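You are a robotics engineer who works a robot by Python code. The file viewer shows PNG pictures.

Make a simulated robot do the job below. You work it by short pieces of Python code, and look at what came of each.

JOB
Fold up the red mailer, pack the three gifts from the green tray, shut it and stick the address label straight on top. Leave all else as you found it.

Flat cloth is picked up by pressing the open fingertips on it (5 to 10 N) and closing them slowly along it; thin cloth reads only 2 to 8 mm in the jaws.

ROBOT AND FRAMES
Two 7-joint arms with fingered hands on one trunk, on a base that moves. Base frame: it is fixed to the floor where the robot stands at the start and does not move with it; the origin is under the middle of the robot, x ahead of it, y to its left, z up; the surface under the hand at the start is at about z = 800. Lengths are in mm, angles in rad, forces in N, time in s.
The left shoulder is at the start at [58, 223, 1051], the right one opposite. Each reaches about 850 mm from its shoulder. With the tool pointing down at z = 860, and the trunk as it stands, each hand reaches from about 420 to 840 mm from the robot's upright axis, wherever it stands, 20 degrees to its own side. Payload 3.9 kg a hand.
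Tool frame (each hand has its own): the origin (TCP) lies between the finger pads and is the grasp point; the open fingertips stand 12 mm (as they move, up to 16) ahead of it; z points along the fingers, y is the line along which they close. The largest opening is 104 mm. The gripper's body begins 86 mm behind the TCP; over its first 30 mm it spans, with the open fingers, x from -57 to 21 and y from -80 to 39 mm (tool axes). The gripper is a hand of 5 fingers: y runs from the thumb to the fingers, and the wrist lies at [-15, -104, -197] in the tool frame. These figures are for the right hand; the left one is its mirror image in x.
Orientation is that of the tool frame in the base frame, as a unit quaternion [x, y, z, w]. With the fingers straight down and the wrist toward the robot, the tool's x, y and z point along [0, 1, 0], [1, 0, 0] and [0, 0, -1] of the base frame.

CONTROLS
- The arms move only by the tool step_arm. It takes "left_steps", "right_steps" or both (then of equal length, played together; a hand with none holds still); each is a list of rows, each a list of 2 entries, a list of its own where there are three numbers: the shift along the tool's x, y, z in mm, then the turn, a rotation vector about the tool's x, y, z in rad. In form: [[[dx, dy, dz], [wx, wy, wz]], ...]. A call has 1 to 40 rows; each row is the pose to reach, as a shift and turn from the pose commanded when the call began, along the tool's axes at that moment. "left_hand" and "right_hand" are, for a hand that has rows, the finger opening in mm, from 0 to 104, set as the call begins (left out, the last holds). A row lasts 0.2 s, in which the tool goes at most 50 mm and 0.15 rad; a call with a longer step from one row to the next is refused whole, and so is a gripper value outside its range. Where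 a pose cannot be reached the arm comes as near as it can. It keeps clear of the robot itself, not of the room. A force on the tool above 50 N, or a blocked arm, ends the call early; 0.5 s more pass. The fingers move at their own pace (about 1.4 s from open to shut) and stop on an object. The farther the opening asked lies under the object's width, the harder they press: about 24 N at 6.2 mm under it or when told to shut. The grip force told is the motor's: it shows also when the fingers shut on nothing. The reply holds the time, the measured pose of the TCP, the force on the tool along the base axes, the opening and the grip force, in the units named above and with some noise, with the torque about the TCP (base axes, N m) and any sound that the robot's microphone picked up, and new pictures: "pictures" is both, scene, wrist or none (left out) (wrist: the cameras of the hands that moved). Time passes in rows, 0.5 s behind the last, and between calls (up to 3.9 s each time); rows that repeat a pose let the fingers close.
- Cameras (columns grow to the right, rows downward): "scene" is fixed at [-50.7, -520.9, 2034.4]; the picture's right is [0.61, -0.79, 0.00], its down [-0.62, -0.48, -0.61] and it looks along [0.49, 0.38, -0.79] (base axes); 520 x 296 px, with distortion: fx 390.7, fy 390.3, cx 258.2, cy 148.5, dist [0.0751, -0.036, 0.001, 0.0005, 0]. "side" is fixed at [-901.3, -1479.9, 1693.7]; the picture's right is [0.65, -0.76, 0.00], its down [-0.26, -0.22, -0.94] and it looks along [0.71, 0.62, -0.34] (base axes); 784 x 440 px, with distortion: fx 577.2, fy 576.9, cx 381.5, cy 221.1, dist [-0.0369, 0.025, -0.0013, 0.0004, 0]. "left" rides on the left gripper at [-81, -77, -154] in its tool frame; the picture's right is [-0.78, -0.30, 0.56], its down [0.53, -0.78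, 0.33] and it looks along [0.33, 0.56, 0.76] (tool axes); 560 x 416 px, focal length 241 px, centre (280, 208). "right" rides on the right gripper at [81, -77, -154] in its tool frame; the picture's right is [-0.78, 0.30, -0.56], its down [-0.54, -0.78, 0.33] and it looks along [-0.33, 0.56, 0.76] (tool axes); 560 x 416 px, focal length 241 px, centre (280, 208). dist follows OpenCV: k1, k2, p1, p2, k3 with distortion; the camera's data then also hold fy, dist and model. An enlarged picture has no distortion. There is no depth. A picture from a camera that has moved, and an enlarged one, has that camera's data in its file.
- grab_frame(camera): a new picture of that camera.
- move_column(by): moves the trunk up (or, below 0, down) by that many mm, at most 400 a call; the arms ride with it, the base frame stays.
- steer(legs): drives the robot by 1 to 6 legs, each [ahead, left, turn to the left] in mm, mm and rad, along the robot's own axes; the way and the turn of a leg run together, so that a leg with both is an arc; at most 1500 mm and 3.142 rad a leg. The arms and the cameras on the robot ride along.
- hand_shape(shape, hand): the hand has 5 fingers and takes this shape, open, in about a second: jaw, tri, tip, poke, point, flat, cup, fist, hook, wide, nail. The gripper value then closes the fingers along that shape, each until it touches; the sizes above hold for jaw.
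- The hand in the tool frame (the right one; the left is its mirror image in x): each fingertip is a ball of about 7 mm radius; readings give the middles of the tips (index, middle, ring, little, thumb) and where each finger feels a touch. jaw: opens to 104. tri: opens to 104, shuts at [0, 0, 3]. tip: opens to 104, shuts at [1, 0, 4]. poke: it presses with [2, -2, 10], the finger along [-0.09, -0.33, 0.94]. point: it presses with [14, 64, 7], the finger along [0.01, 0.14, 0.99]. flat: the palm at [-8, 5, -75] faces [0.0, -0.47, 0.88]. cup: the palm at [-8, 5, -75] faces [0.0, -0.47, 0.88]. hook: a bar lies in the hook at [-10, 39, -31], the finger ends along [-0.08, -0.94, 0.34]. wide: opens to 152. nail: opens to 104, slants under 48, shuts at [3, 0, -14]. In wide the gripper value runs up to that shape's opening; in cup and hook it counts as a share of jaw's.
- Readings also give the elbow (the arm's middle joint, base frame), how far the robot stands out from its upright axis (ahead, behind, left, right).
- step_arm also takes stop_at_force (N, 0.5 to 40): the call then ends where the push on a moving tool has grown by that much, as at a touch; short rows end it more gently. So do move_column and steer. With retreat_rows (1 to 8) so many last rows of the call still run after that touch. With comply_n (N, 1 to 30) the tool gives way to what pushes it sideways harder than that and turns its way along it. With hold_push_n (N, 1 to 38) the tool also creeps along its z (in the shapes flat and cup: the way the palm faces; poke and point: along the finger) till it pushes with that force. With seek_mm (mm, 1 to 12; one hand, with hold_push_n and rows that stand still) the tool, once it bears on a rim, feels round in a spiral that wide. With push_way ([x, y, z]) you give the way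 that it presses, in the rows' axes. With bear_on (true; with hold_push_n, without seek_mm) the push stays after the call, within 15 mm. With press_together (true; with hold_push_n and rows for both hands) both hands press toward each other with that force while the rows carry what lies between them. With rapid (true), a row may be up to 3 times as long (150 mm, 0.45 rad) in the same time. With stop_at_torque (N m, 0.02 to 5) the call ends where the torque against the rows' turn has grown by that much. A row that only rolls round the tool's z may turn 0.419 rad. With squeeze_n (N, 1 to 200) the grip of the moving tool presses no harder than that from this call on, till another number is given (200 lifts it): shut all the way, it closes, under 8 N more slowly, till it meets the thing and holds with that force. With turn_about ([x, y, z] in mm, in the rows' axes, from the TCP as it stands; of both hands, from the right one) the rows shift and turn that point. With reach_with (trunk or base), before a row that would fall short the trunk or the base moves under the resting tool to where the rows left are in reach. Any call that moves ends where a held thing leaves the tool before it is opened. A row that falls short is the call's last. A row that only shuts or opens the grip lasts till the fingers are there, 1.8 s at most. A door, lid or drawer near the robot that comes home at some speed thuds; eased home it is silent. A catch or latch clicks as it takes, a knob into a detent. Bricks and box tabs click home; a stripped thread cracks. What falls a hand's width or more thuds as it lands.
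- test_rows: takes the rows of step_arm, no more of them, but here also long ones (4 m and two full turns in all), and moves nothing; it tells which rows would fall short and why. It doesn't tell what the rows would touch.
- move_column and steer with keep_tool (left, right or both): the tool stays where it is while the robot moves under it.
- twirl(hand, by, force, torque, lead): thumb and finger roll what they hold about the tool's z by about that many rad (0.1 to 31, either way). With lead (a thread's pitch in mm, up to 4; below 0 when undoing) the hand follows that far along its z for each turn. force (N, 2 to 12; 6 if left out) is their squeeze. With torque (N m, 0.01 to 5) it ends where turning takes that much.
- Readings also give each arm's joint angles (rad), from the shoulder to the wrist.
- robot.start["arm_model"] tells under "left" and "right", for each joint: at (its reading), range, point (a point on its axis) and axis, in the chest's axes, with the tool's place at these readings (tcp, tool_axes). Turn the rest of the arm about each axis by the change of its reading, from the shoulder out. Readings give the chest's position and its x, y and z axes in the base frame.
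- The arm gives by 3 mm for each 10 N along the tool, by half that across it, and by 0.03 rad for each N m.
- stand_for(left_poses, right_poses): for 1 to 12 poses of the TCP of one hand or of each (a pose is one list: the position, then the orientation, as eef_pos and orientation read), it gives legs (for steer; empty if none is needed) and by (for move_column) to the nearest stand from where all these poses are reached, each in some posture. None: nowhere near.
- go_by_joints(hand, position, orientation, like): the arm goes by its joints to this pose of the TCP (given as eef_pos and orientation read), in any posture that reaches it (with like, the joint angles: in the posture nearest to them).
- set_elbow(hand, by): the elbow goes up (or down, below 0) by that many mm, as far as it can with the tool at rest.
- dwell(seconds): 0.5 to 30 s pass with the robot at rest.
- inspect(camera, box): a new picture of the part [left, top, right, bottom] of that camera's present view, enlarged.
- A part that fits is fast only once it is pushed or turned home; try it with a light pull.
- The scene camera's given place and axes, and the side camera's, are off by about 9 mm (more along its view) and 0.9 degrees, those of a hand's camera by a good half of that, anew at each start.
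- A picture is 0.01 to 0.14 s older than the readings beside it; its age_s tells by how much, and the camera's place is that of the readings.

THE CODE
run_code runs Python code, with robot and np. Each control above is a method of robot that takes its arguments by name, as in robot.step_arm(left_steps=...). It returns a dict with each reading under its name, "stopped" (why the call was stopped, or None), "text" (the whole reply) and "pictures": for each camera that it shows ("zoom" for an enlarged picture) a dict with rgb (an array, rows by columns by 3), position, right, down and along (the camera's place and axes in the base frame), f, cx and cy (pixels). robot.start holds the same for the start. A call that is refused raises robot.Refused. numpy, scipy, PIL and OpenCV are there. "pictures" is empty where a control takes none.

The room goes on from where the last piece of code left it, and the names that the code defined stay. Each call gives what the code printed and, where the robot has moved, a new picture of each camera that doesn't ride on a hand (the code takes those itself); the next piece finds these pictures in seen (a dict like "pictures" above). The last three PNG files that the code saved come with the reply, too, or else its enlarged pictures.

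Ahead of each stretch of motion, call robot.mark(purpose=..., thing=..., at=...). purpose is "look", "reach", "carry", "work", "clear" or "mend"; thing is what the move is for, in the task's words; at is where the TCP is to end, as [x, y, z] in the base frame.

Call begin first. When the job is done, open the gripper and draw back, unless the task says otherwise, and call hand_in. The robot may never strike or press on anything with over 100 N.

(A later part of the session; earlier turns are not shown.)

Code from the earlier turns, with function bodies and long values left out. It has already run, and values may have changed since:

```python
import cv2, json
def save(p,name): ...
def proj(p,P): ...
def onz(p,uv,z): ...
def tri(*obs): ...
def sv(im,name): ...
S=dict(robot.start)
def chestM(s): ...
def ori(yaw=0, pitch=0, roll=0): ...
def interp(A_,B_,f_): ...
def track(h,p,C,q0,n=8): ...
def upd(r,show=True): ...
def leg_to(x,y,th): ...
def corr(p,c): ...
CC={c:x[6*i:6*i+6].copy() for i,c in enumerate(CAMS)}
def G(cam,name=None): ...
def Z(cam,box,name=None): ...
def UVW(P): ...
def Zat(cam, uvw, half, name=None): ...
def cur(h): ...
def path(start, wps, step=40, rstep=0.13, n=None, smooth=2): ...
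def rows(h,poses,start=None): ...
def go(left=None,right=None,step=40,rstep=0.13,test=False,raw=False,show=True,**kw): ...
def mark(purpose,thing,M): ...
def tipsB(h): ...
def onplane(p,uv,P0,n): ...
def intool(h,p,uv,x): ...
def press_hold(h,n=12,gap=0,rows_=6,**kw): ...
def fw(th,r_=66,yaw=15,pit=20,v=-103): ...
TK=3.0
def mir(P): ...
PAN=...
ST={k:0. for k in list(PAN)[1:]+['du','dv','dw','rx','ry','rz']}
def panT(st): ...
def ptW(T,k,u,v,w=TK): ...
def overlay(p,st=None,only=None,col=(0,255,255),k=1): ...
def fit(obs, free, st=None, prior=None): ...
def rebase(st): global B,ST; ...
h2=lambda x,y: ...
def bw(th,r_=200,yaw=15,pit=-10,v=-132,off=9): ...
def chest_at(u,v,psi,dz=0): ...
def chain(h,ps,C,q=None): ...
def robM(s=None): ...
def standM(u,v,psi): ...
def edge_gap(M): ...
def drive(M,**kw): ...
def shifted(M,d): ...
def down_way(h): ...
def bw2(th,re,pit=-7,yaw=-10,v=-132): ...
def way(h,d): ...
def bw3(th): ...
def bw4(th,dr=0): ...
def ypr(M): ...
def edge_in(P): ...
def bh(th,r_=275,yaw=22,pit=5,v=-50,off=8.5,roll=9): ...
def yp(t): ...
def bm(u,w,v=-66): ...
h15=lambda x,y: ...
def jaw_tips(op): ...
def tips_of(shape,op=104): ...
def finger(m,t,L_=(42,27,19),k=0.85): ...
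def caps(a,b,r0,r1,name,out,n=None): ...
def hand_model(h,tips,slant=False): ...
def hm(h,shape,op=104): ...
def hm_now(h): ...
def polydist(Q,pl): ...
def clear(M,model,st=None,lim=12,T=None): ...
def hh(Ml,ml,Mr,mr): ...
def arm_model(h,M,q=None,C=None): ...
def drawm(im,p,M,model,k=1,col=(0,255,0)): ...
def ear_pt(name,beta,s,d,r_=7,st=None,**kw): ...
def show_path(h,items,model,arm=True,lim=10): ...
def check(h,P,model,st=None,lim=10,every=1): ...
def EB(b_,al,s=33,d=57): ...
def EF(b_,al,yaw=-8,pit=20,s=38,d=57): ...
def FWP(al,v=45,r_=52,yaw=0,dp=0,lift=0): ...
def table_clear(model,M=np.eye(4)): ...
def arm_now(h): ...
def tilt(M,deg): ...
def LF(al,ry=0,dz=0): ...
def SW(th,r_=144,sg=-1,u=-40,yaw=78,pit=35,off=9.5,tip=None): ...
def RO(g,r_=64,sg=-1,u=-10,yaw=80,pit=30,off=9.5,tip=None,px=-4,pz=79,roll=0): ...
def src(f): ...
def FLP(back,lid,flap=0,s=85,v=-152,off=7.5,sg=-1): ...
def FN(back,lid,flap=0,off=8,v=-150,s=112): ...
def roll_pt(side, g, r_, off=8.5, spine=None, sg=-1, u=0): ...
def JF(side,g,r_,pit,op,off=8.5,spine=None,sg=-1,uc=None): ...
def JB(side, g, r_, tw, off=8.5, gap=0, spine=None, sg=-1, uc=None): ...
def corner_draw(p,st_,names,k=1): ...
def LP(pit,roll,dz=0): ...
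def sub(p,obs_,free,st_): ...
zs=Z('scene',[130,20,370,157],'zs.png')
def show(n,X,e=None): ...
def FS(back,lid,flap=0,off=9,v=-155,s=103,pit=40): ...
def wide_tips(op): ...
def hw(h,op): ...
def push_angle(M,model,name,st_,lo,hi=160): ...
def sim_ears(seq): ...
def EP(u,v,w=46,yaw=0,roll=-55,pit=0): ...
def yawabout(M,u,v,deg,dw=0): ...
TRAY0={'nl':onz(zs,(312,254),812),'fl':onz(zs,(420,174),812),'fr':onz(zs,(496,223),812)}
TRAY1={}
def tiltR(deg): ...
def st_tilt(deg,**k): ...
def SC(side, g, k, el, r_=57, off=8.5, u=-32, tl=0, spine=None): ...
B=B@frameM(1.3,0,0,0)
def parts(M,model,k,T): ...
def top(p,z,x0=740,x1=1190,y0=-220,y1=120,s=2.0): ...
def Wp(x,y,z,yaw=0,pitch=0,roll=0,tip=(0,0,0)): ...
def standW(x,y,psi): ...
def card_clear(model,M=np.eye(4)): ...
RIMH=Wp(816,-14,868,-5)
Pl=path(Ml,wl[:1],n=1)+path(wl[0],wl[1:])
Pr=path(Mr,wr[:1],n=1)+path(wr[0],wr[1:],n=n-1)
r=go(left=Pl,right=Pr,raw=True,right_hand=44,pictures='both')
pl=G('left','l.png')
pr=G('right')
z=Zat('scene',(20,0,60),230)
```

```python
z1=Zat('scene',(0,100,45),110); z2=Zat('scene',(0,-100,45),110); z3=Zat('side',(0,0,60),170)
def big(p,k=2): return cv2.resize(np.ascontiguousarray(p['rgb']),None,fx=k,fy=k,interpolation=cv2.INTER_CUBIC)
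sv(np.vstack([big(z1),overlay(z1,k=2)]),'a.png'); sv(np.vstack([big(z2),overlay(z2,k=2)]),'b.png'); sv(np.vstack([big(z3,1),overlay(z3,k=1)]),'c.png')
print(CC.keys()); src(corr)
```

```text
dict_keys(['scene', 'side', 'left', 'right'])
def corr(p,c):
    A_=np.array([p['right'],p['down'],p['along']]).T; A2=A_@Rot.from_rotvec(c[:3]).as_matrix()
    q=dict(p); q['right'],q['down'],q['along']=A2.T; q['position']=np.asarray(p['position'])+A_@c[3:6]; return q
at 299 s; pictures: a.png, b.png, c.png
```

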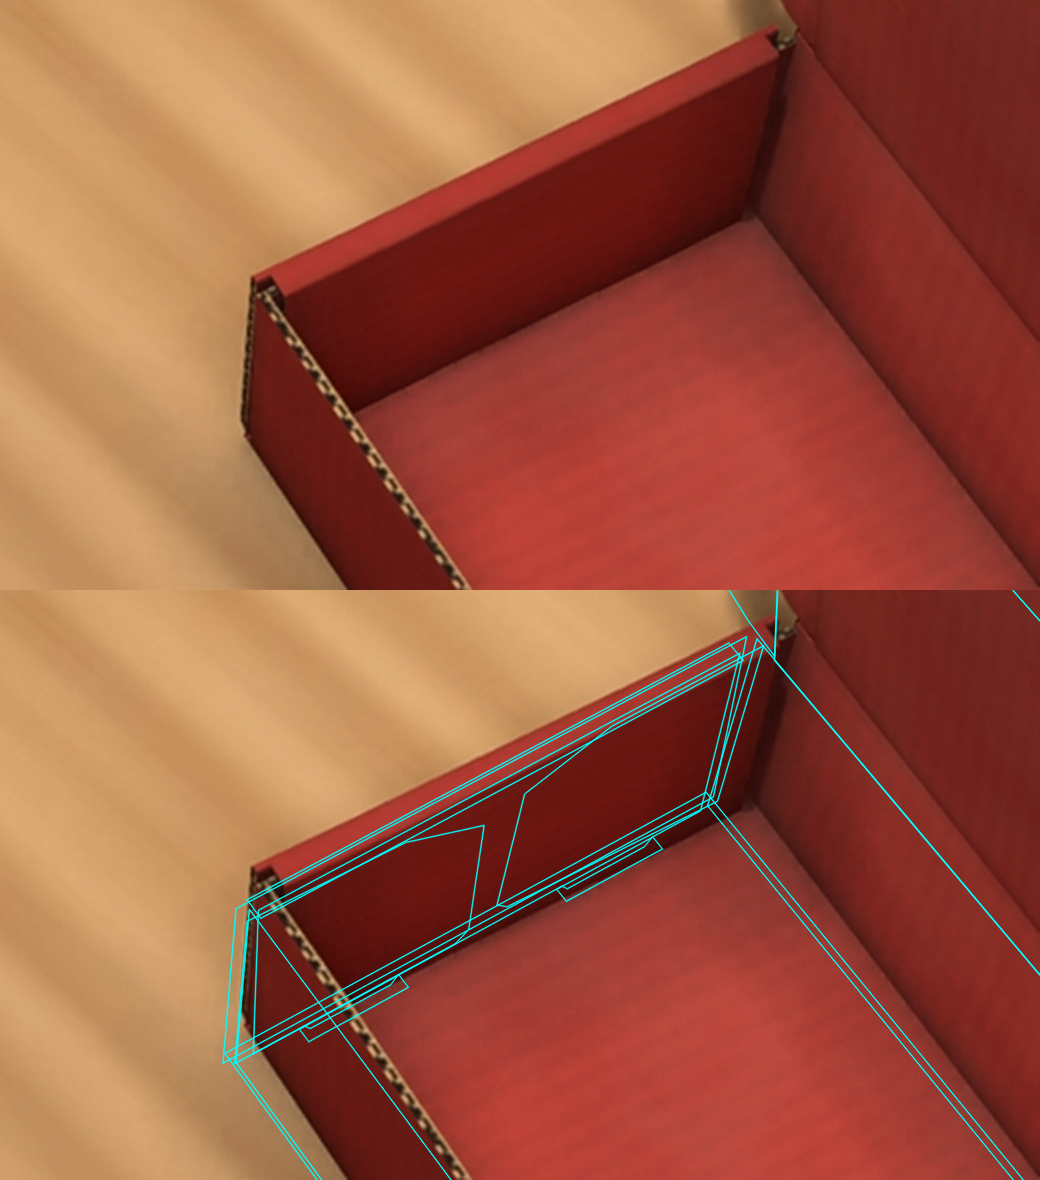

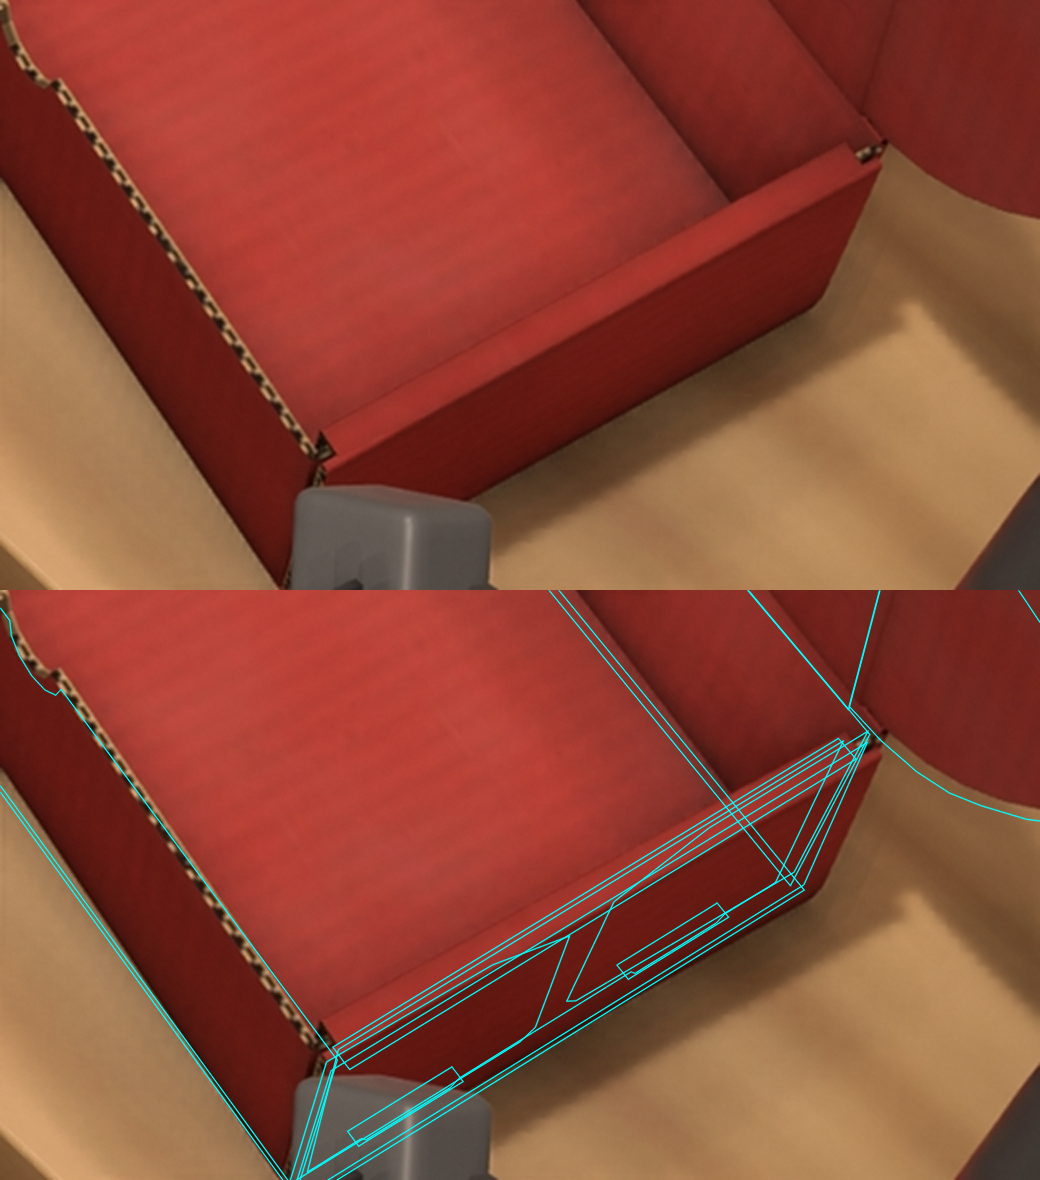

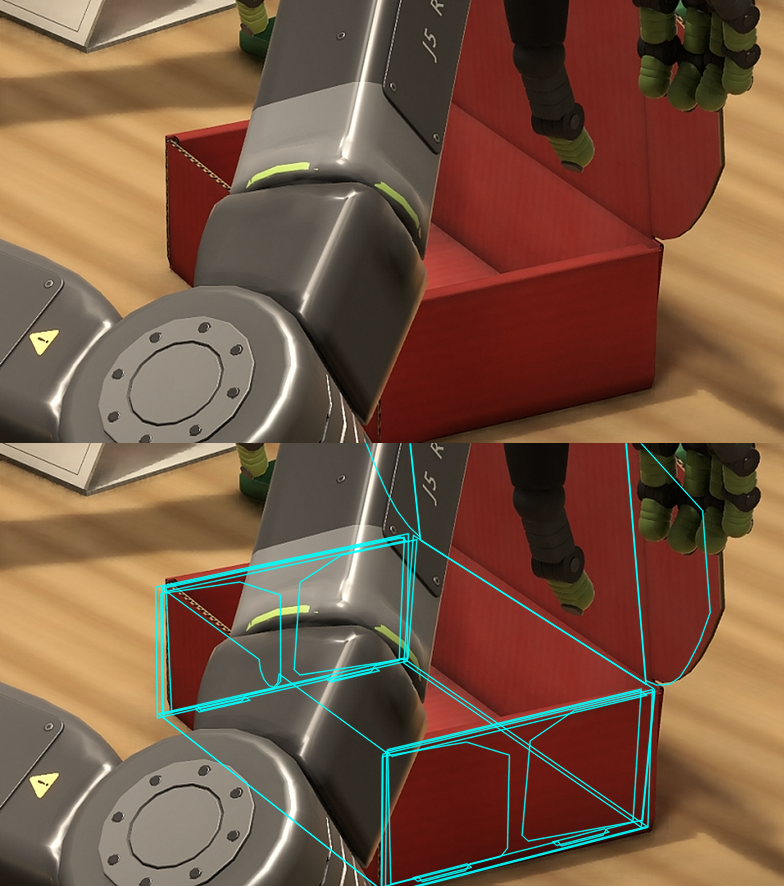

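```python
for k in PAN: print(k,PAN[k][0],PAN[k][1],PAN[k][2],np.round(PAN[k][3],1).tolist() if len(PAN[k][3])<9 else (len(PAN[k][3]),np.round(PAN[k][3],1).tolist()))
print(TK)
def h2(x,y,k=2): return ((x+.5)/k-.5,(y+.5)/k-.5)
for nm,p,uv,zz in [('L f top',z1,h2(252,277),79),('L b top',z1,h2(773,27),79),('L f bot',z1,h2(241,420),1),('floor bl',z1,h2(745,218),3),('R b top',z2,h2(883,163),79),('R f top',z2,h2(328,472),79),('R b bot',z2,h2(820,300),1),('side R b top',z3,(662,248),79),('side R b bot',z3,(654,386),1),('side L f top',z3,(166,136),79)]:
    print(nm,UVW(onz(p,uv,B[2,3]+zz)).round(1))
print(UVW(tri((z2,h2(883,163)),(z3,(662,248)))[0] if isinstance(tri((z2,h2(883,163)),(z3,(662,248))),tuple) else tri((z2,h2(883,163)),(z3,(662,248)))))
```

```text
base None None None [[-76.3, 120.5], [76.3, 120.5], [76.3, -120.5], [-76.3, -120.5]]
front base (-76.3, 0) (-1, 0) (11, [[-76.3, 117.5], [-151.5, 117.5], [-151.5, 10.5], [-146.2, 9.1], [-142.4, 5.3], [-141.0, 0.0], [-142.4, -5.2], [-146.2, -9.1], [-151.5, -10.5], [-151.5, -117.5], [-76.3, -117.5]])
back base (76.3, 0) (1, 0) [[76.3, 117.5], [151.5, 117.5], [151.5, -117.5], [76.3, -117.5]]
lid back (151.5, 0) (1, 0) [[151.5, 110.0], [301.7, 110.0], [301.7, -110.0], [151.5, -110.0]]
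tuck lid (301.7, 0) (1, 0) (10, [[301.7, 104.5], [348.0, 104.5], [358.0, 102.0], [366.0, 94.0], [369.0, 84.0], [369.0, -84.0], [366.0, -94.0], [358.0, -102.0], [348.0, -104.5], [301.7, -104.5]])
earFL front (0, 117.5) (0, 1) [[-79.3, 117.5], [-79.3, 186.0], [-83.0, 189.9], [-133.7, 189.9], [-146.3, 165.0], [-149.3, 117.5]]
earBL back (0, 117.5) (0, 1) [[79.3, 117.5], [79.3, 186.0], [83.0, 189.9], [133.7, 189.9], [146.3, 165.0], [149.3, 117.5]]
sideL base (0, 120.5) (0, 1) [[-77.8, 120.5], [-77.8, 196.4], [77.8, 196.4], [77.8, 120.5]]
spineL sideL (0, 196.4) (0, 1) [[-73.5, 196.4], [-73.5, 202.6], [73.5, 202.6], [73.5, 196.4]]
rollL spineL (0, 202.6) (0, 1) (12, [[-73.3, 202.6], [-70.8, 275.3], [-55.0, 275.3], [-53.0, 278.3], [-28.0, 278.3], [-26.0, 275.3], [26.0, 275.3], [28.0, 278.3], [53.0, 278.3], [55.0, 275.3], [70.8, 275.3], [73.3, 202.6]])
flapL lid (0, 110) (0, 1) (9, [[153.5, 110.0], [155.5, 121.0], [161.0, 133.0], [169.0, 143.0], [180.0, 152.0], [197.0, 164.0], [217.4, 175.5], [271.6, 175.5], [294.0, 110.0]])
earFR front (0, -117.5) (0, -1) [[-79.3, -117.5], [-79.3, -186.0], [-83.0, -189.9], [-133.7, -189.9], [-146.3, -165.0], [-149.3, -117.5]]
earBR back (0, -117.5) (0, -1) [[79.3, -117.5], [79.3, -186.0], [83.0, -189.9], [133.7, -189.9], [146.3, -165.0], [149.3, -117.5]]
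sideR base (0, -120.5) (0, -1) [[-77.8, -120.5], [-77.8, -196.4], [77.8, -196.4], [77.8, -120.5]]
spineR sideR (0, -196.4) (0, -1) [[-73.5, -196.4], [-73.5, -202.6], [73.5, -202.6], [73.5, -196.4]]
rollR spineR (0, -202.6) (0, -1) (12, [[-73.3, -202.6], [-70.8, -275.3], [-55.0, -275.3], [-53.0, -278.3], [-28.0, -278.3], [-26.0, -275.3], [26.0, -275.3], [28.0, -278.3], [53.0, -278.3], [55.0, -275.3], [70.8, -275.3], [73.3, -202.6]])
flapR lid (0, -110) (0, -1) (9, [[153.5, -110.0], [155.5, -121.0], [161.0, -133.0], [169.0, -143.0], [180.0, -152.0], [197.0, -164.0], [217.4, -175.5], [271.6, -175.5], [294.0, -110.0]])
3.0
L f top [-68.4 125.9  79. ]
L b top [ 86.4 119.3  79. ]
L f bot [-65.  129.6   1. ]
floor bl [ 82.2 110.9   3. ]
R b top [  78.4 -123.7   79. ]
R f top [ -77.7 -117.7   79. ]
R b bot [  80.5 -122.2    1. ]
side R b top [  78.8 -126.4   79. ]
side R b bot [  79.9 -121.9    1. ]
side L f top [-69.8 122.   79. ]
[  79.98709672 -123.46995182   77.34121838]
at 299 s; pictures: none, as the robot has not moved
```

```python
rebase(dict(ST,du=4.7,dv=1.0,rz=-2.1))
print(edge_gap(standW(144,-70,-37)),edge_gap(robM()))
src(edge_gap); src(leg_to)
ps=G('scene'); zs2=Z('scene',[270,85,380,165])
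a=top(pl,811); b=top(zs2,811); c=top(zs,811)
sv(np.hstack([a,b,c]),'a.png')
print(TRAY0,TRAY1)
```

```text
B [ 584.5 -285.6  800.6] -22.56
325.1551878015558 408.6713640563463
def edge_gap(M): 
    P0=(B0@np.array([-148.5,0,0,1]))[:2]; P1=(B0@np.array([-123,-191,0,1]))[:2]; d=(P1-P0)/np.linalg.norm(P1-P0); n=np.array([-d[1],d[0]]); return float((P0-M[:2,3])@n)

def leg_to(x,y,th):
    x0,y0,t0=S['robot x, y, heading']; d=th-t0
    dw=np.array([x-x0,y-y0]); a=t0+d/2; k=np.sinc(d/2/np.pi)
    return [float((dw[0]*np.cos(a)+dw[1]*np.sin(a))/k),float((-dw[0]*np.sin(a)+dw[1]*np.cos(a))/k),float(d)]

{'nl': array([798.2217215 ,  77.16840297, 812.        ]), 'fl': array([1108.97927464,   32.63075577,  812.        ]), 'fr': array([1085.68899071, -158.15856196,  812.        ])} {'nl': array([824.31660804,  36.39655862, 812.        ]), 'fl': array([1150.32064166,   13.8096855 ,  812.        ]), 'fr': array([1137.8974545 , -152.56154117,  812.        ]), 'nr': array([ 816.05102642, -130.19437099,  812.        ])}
at 299 s; pictures: none, as the robot has not moved
```

View a.png

```text
The path a.png is not an absolute path, it should start with `/`. Maybe you meant /a.png?
```

```python
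import os; print(os.getcwd())
sv(a,'t1.png'); sv(b,'t2.png'); sv(c,'t3.png')
```

```text
/workdir/runs/start0
at 299 s; pictures: t1.png, t2.png, t3.png
```

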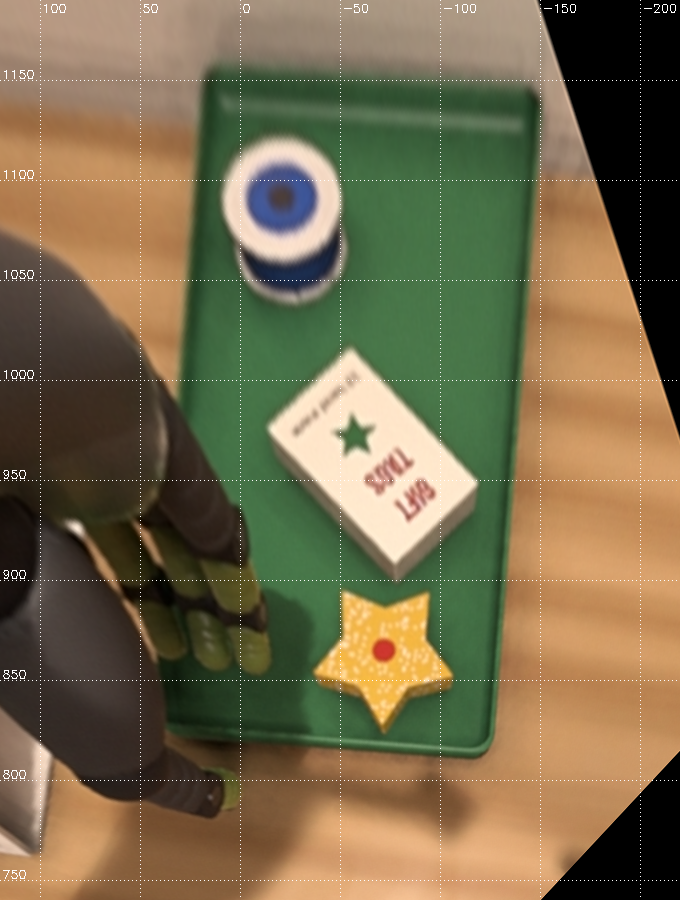

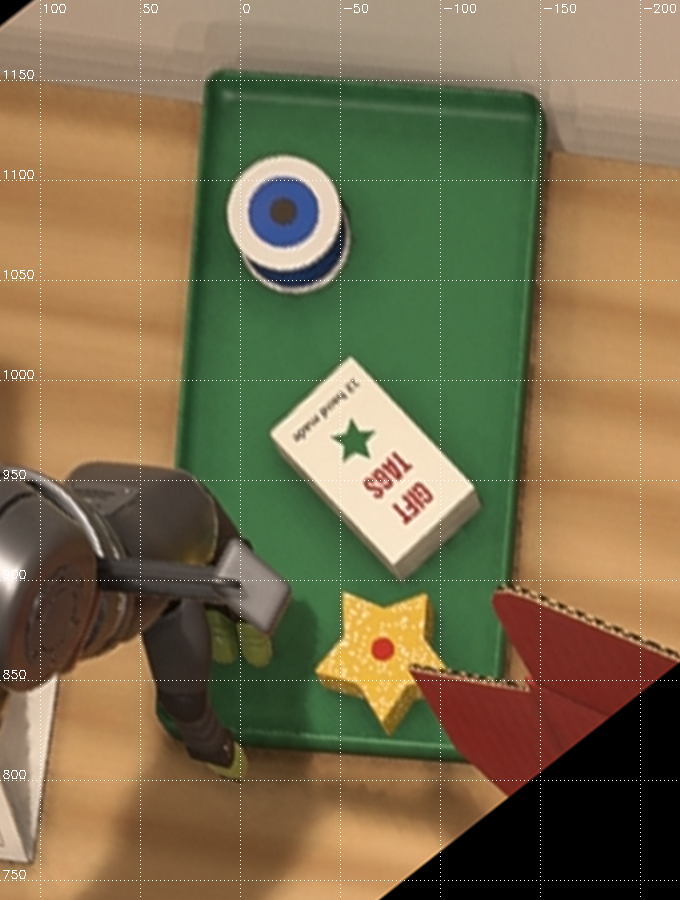

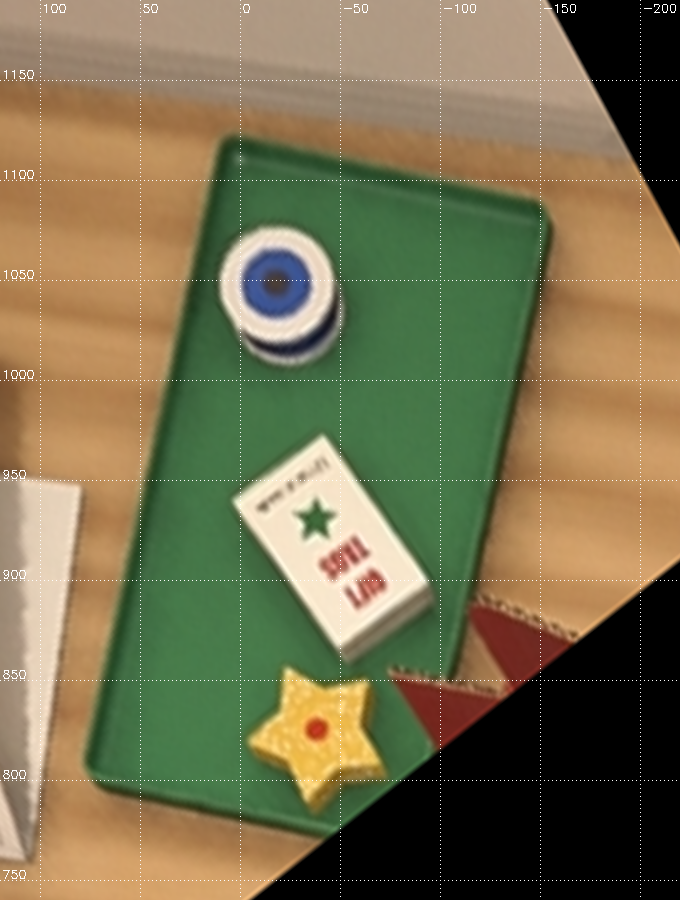

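```python
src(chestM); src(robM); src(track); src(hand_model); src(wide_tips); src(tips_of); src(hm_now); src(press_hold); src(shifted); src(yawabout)
Mst=standW(144,-70,-37); Cn=chestM(S); Crel=np.linalg.inv(robM())@Cn
for h in('left','right'):
    q=np.array(S[h+'_joint angles'])
    for f in np.linspace(0,1,6):
        C=interp(robM(),Mst,f)@Crel
        am,q,e=arm_model(h,cur(h),q,C)
        print(h,round(f,1),np.round(q,2),round(e,1),card_clear(am),clear(np.eye(4),am,lim=30))
```

```text
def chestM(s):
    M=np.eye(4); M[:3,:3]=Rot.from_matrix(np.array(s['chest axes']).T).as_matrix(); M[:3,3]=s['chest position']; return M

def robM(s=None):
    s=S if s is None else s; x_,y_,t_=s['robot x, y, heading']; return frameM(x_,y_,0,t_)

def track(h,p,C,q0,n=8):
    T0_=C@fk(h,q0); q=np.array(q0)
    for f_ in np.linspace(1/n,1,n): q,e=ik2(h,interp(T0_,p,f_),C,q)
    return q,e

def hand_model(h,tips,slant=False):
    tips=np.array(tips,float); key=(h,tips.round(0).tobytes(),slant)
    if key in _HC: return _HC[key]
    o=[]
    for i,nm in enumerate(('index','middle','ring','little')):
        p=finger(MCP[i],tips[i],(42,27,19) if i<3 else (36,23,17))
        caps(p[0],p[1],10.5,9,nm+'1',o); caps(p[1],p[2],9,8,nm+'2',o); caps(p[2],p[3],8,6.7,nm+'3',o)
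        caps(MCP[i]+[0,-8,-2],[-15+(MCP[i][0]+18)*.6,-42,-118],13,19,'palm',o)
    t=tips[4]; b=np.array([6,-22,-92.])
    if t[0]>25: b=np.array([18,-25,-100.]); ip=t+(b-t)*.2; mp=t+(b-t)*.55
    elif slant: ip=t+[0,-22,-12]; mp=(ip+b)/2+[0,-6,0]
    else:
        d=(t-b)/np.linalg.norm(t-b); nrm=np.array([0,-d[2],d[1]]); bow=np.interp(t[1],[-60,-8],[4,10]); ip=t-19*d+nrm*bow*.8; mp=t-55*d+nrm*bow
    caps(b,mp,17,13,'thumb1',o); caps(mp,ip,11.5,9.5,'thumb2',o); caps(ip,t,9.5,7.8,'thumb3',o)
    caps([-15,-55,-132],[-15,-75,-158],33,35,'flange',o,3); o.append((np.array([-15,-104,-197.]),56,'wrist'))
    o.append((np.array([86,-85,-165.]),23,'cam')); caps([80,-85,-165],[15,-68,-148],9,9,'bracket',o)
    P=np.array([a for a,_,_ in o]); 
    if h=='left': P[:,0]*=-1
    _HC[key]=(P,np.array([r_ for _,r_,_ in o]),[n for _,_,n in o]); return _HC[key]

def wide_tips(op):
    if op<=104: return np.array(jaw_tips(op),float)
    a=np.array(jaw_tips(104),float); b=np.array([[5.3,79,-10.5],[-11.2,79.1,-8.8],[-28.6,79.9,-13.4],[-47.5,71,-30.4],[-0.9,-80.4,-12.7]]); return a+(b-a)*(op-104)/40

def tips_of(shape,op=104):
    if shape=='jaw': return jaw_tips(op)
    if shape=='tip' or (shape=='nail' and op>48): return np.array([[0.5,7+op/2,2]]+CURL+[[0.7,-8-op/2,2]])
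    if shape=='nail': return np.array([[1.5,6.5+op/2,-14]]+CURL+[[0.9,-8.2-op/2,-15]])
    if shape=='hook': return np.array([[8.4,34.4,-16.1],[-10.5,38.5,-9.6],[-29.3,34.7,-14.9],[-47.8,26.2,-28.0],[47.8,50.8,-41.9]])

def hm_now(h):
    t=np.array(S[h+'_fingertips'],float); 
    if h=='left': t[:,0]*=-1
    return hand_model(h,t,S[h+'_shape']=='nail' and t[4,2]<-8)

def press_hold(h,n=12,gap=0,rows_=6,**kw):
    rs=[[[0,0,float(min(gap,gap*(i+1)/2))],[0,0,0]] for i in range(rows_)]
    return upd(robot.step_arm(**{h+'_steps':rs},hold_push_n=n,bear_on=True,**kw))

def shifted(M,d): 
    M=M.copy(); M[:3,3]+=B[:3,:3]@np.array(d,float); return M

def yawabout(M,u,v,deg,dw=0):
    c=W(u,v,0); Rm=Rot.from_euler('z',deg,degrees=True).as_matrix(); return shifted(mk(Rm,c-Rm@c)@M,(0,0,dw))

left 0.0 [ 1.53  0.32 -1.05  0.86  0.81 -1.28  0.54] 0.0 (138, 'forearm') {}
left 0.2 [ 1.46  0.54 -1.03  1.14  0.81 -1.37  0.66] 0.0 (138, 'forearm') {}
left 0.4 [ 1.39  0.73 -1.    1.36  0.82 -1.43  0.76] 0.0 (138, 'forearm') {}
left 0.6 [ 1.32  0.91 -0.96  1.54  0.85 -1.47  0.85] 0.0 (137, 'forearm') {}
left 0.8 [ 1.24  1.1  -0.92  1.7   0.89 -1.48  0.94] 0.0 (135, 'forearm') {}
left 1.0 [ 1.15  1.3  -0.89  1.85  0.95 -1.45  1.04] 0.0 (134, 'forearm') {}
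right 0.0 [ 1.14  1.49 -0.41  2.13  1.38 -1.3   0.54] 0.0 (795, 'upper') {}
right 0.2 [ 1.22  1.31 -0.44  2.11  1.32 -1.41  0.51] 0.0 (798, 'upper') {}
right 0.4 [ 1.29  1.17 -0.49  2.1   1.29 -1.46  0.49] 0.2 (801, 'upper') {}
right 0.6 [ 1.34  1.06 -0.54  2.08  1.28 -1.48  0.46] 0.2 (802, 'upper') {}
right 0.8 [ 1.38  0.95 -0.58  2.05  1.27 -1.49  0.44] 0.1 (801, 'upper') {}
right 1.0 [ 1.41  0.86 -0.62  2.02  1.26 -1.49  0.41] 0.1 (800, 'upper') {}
at 299 s; pictures: none, as the robot has not moved
```

```python
mark('reach','green tray and gifts',cur('left'))
r=drive(Mst,keep_tool='both')
print(S['robot x, y, heading'],edge_gap(robM()),cur('left')[:3,3].round(1),cur('right')[:3,3].round(1))
pl2=G('left','l.png'); sv(top(pl2,811),'t1.png')
```

```text
t 303.7 stopped: None
  l uvw [110.5 343.5  44.1] F [0.3 0.1 0. ] w 43.9 g 0.1 q [1.16, 1.3, -0.88, 1.84, 0.95, -1.46, 1.03]
  r uvw [ -41.7 -272.5  227.1] F [-0.   0.9 -0.1] w 43.8 g 0.0 q [1.41, 0.85, -0.62, 2.02, 1.26, -1.51, 0.41]
  > stops so far: 1, the hardest at 50 N
[142.8, -66.7, -0.643] 326.81119212158507 [818.3 -10.7 844.7] [ 441.5 -521.2 1027.7]
at 304 s; pictures: scene, side, l.png, t1.png
```

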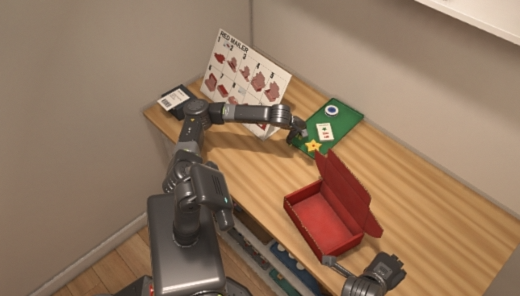

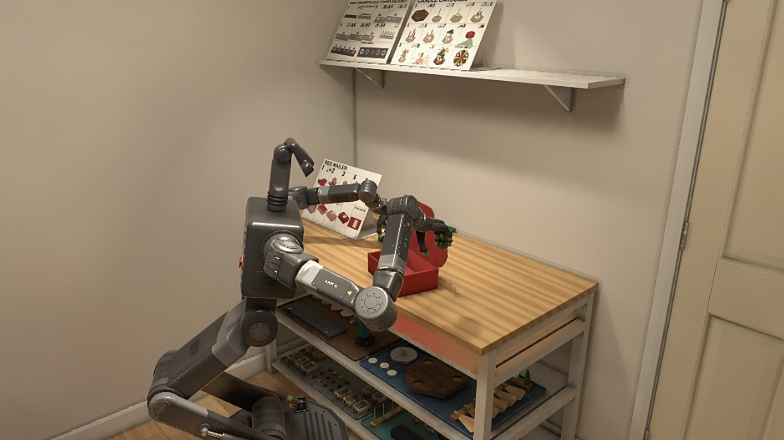

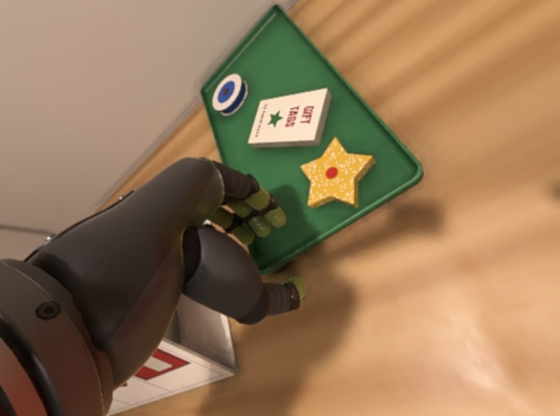

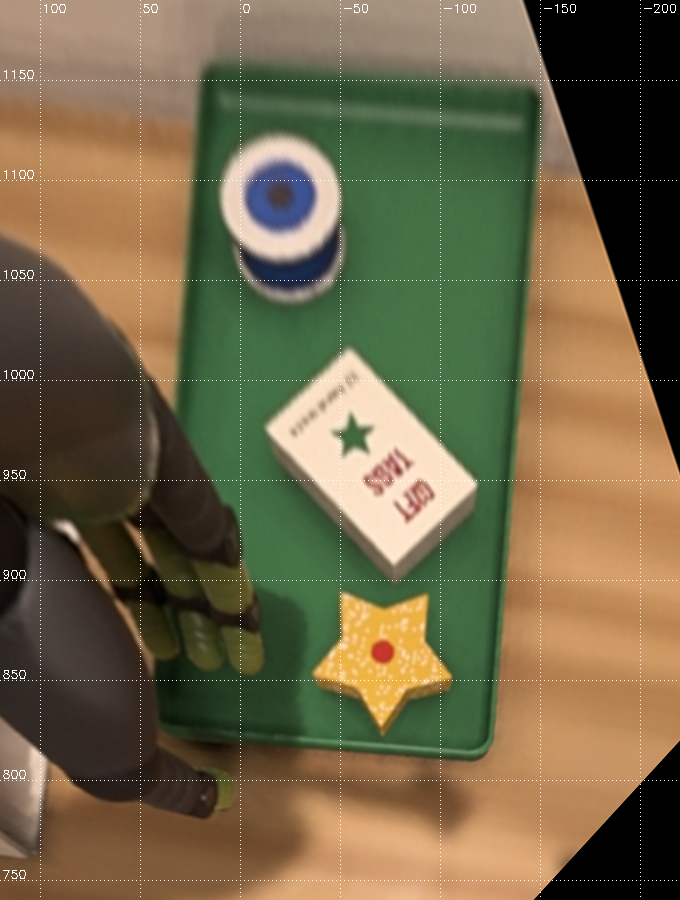

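```python
print(ypr(cur('left'))+[-22.56,0,0])
T=Wp(819,-14,812,-4.5)
mark('mend','green tray',T)
P=[Wp(818.6,-12.5,z_,-4.5) for z_ in (836,826)]+[Wp(819,-14,z_,-4.5) for z_ in (820,816,813,811)]
r=go(left=P,raw=True,left_hand=24,stop_at_force=4)
print(cur('left')[:3,3].round(1),S.get('left_touch'),S['left_fingertips'])
```

```text
[-4.56 -4.    1.6 ]
t 305.9 stopped: stopped in row 6 (left hand): the force on the tool changed by as much as was asked; the commanded pose now lies on the row's line, as far along as the tool got
  l uvw [110.1 339.7  16. ] F [-0.7  1.2  2.3] w 23.4 g 0.0 q [1.06, 1.32, -0.91, 1.89, 0.85, -1.33, 1.13]
  r uvw [ -41.9 -272.4  227. ] F [-0.   0.6 -1.2] w 43.8 g 0.0 q [1.41, 0.85, -0.62, 2.02, 1.26, -1.51, 0.41]
  > left_touch: [[-10.2, 18.6, 11.8], -, -, -, -]
  > left joints allow a turn about the tool's z of: [3.491, -2.269]
  > stops so far: 1, the hardest at 50 N
  > stopped in row 6 (left hand): the force on the tool changed by as much as was asked; the commanded pose now lies on the row's line, as far along as the tool got
[816.5 -14.1 816.6] [[-10.2, 18.6, 11.8], None, None, None, None] [[-6.1, 17.2, 4.4], [11.1, 18.9, 4.3], [28.5, 19.0, 0.6], [42.7, 21.7, -11.3], [0.3, -19.7, 2.6]]
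at 306 s; pictures: scene, side
```

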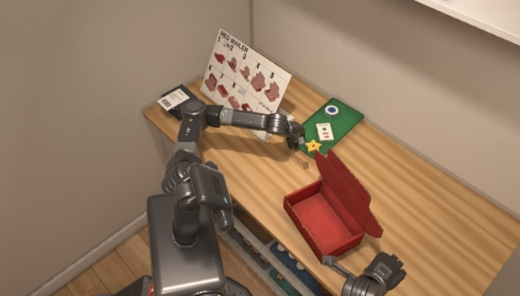

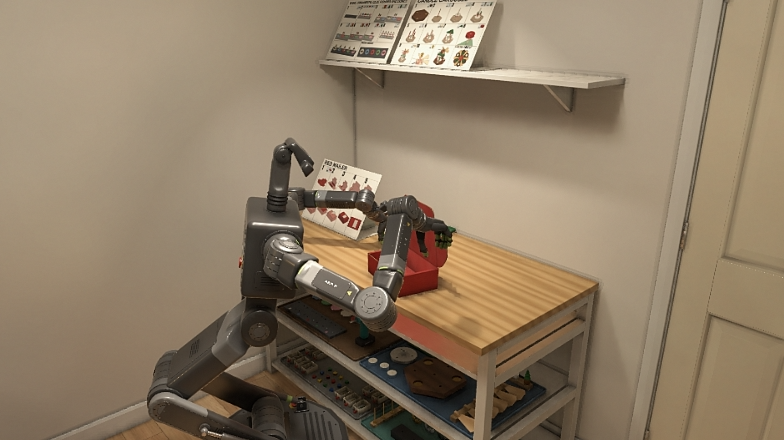

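```python
print(ypr(cur('left'))+[-22.56,0,0])
pl3=G('left'); z4=Z('left',[230,120,450,284]); sv(big(z4,2),'l.png')
sv(np.hstack([top(p_,813,x0=780,x1=930,y0=-150,y1=50,s=3) for p_ in (pl2,z4)]),'t1.png')
```

```text
[-4.26  0.    0.2 ]
at 306 s; pictures: l.png, t1.png
```

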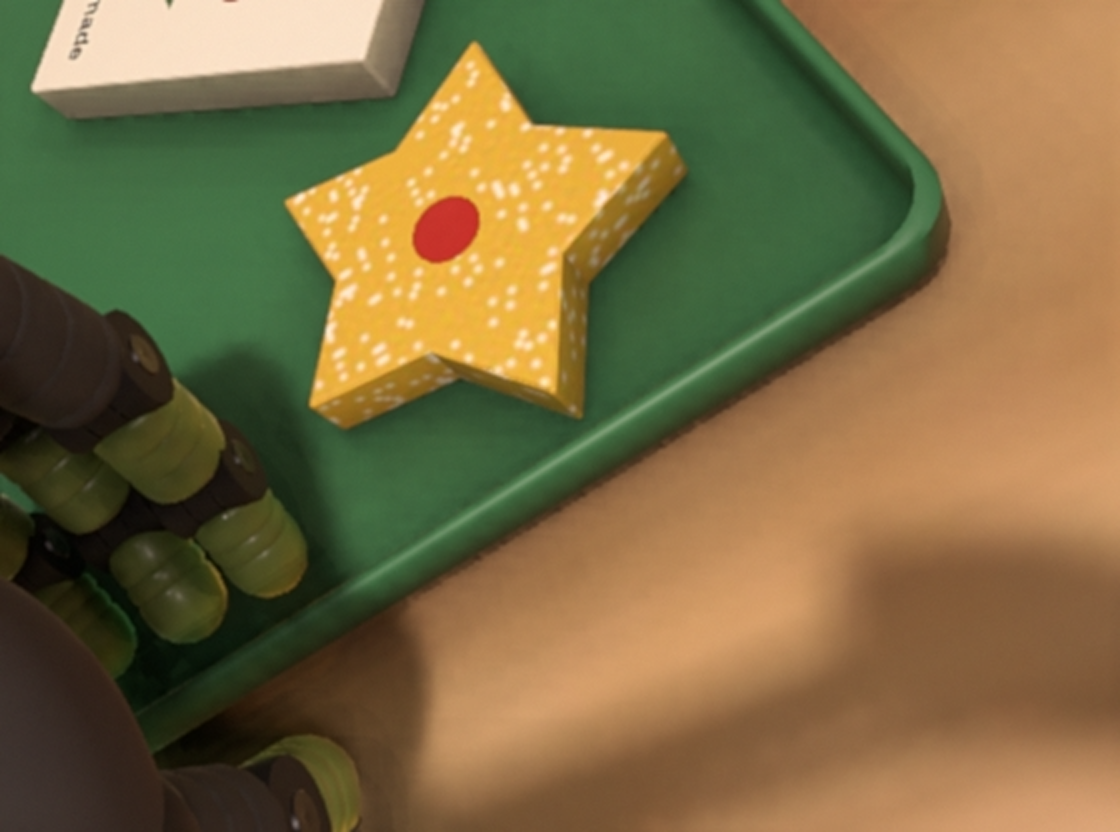

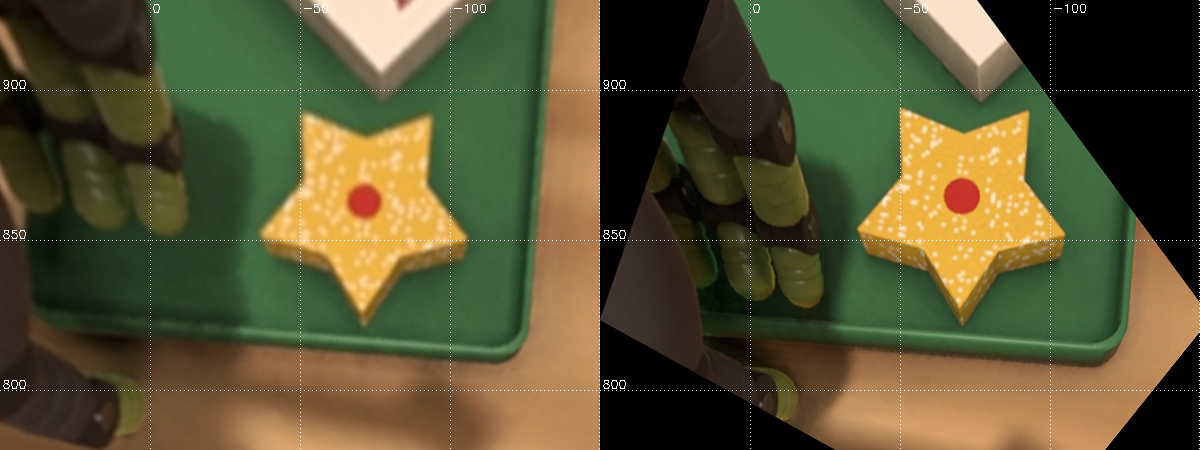

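```python
A=Wp(821.5,-14.3,816.3,-4.3)
r=go(left=[Wp(819,-14.2,816.6,-4.3)]+[A]*3,raw=True,left_hand=0,squeeze_n=12)
print(cur('left')[:3,3].round(1),S['left_fingertips'])
```

```text
t 307.8 stopped: None
  l uvw [116.5 342.1  14.9] F [-0.6  1.3  1.9] w 0.0 g 12.2 q [1.07, 1.31, -0.9, 1.87, 0.85, -1.33, 1.12]
  r uvw [ -41.9 -272.4  227.3] F [ 0.5  1.5 -0.4] w 43.8 g 0.0 q [1.41, 0.85, -0.62, 2.02, 1.26, -1.51, 0.41]
  > left_touch: [[-5.9, 1.5, 5.9], [10.9, 0.6, 2.8], [27.3, 0.1, 2.1], -, [-0.6, -2.9, 3.0]]
  > left joints allow a turn about the tool's z of: [3.491, -2.269]
  > stops so far: 1, the hardest at 50 N
[823.3 -14.3 815.5] [[-5.2, 4.6, 4.3], [11.7, 6.2, 3.4], [27.7, 4.3, 1.6], [43.9, 2.8, -11.9], [0.2, -8.6, 2.8]]
at 308 s; pictures: scene, side
```

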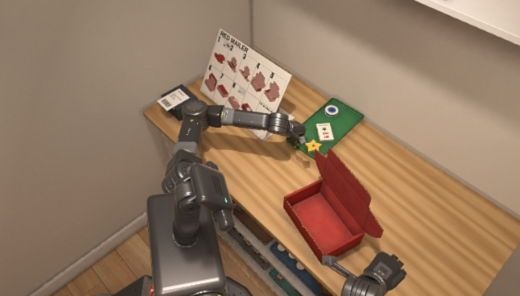

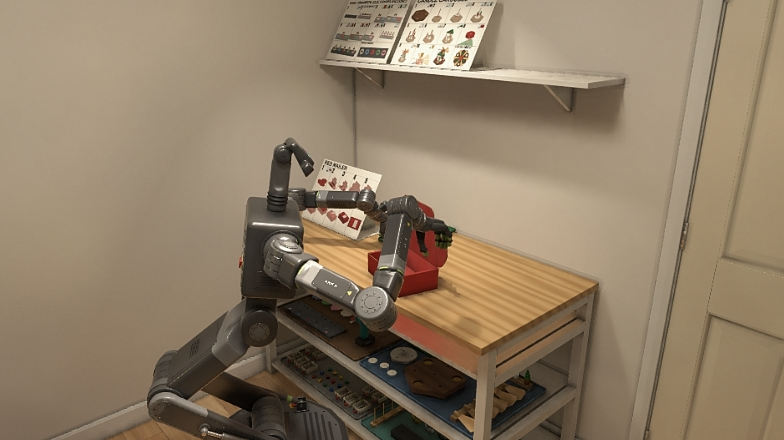

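```python
c0=cur('left'); E=Wp(c0[0,3]-34,c0[1,3]+38.5,c0[2,3],-12.3)
print(card_clear(hm_now('left'),E),card_clear(arm_model('left',E)[0]))
# back off the wall first, then sideways
Mid=Wp(c0[0,3]-16,c0[1,3]+10,c0[2,3],-6.3)
P=path(c0,[Mid,E],step=8,rstep=0.05)
mark('mend','green tray',E)
r=go(left=P,raw=True,stop_at_force=15)
print(len(P),cur('left')[:3,3].round(1))
pl4=G('left'); zs3=Z('scene',[270,85,380,165])
sv(top(pl4,813),'t1.png'); sv(top(zs3,811),'t2.png')
```

```text
(21, 'palm') (131, 'forearm')
t 310.5 stopped: None
  l uvw [ 68.8 364.   16.2] F [0.4 0.6 2. ] w 0.0 g 11.9 q [0.97, 1.55, -0.92, 2.02, 0.95, -1.09, 1.06]
  r uvw [ -41.5 -272.3  227.1] F [ 0.   0.8 -1. ] w 43.8 g 0.1 q [1.41, 0.85, -0.62, 2.02, 1.26, -1.51, 0.41]
  > left_touch: [[-7.5, 2.5, 6.3], [10.1, 0.4, 3.6], [27.1, -1.7, 1.6], -, [0.1, -1.8, 3.1]]
  > left joints allow a turn about the tool's z of: [3.491, -2.269]
  > stops so far: 1, the hardest at 50 N
8 [787.7  24.2 816.8]
at 311 s; pictures: scene, side, t1.png, t2.png
```

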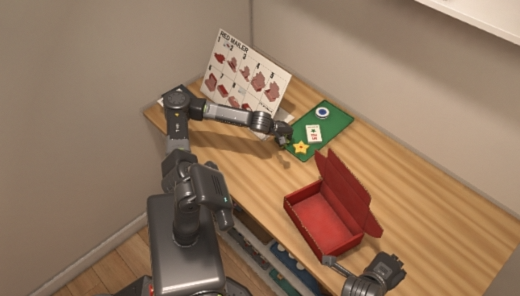

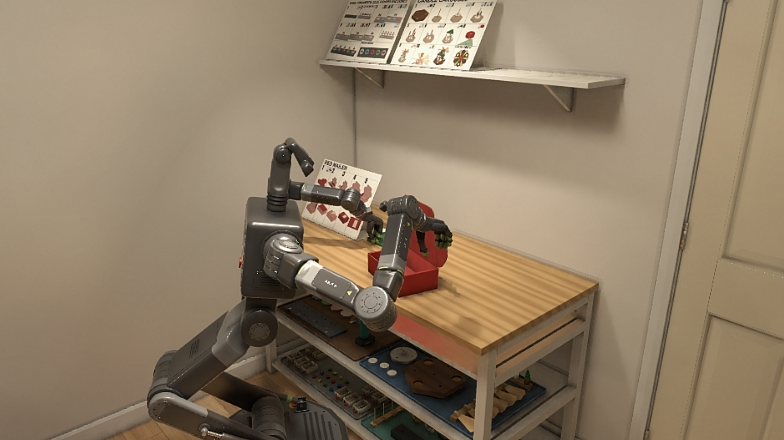

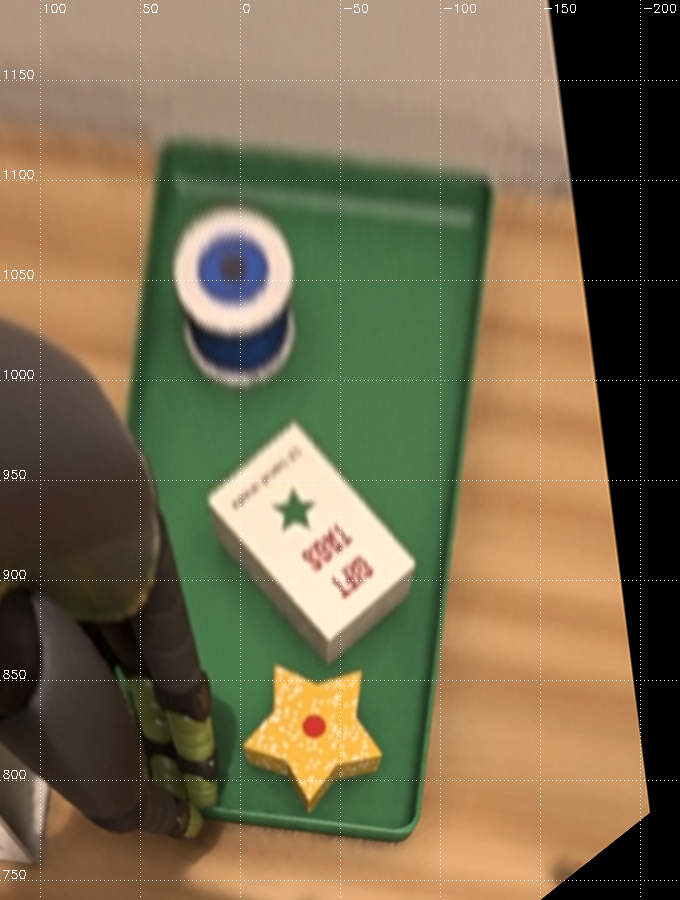

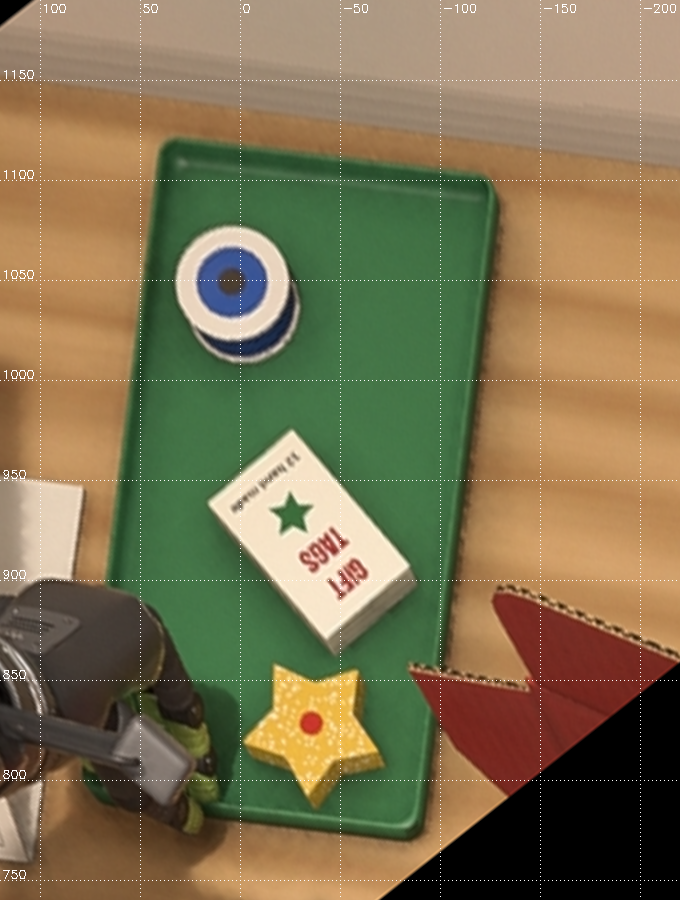

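```python
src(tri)
def tp(p,z,col,row,x1=1190,y1=120,s=2.0): return (p,proj(p,np.array([x1-row/s,y1-col/s,z])))
zl=Z('left',[170,40,410,220]); sv(big(zl,2),'l.png')
zs4=Z('scene',[283,92,357,160]); sv(big(zs4,2),'s.png')
zd=G('side'); 
for nm,a_,b_ in [('reel top',(232,269),(231,282)),('star',(314,726),(311,723)),('tag L',(208,497),(207,502)),('tag F',(293,422),(291,430)),('tag R',(415,564),(409,566)),('tag star',(294,510),(290,514))]:
    print(nm,tri(tp(pl4,813,*a_),tp(zs3,811,*b_)))
```

```text
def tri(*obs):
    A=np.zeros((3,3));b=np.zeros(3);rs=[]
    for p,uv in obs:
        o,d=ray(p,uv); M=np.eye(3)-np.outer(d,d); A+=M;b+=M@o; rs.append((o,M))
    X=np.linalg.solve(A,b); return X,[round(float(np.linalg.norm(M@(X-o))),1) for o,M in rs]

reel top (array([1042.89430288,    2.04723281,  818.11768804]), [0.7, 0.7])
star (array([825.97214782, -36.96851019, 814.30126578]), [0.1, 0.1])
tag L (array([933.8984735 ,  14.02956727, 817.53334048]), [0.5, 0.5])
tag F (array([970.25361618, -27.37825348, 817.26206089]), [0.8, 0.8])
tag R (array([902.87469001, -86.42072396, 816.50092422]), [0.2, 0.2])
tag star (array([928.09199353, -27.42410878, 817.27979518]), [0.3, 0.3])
at 311 s; pictures: l.png, s.png
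```

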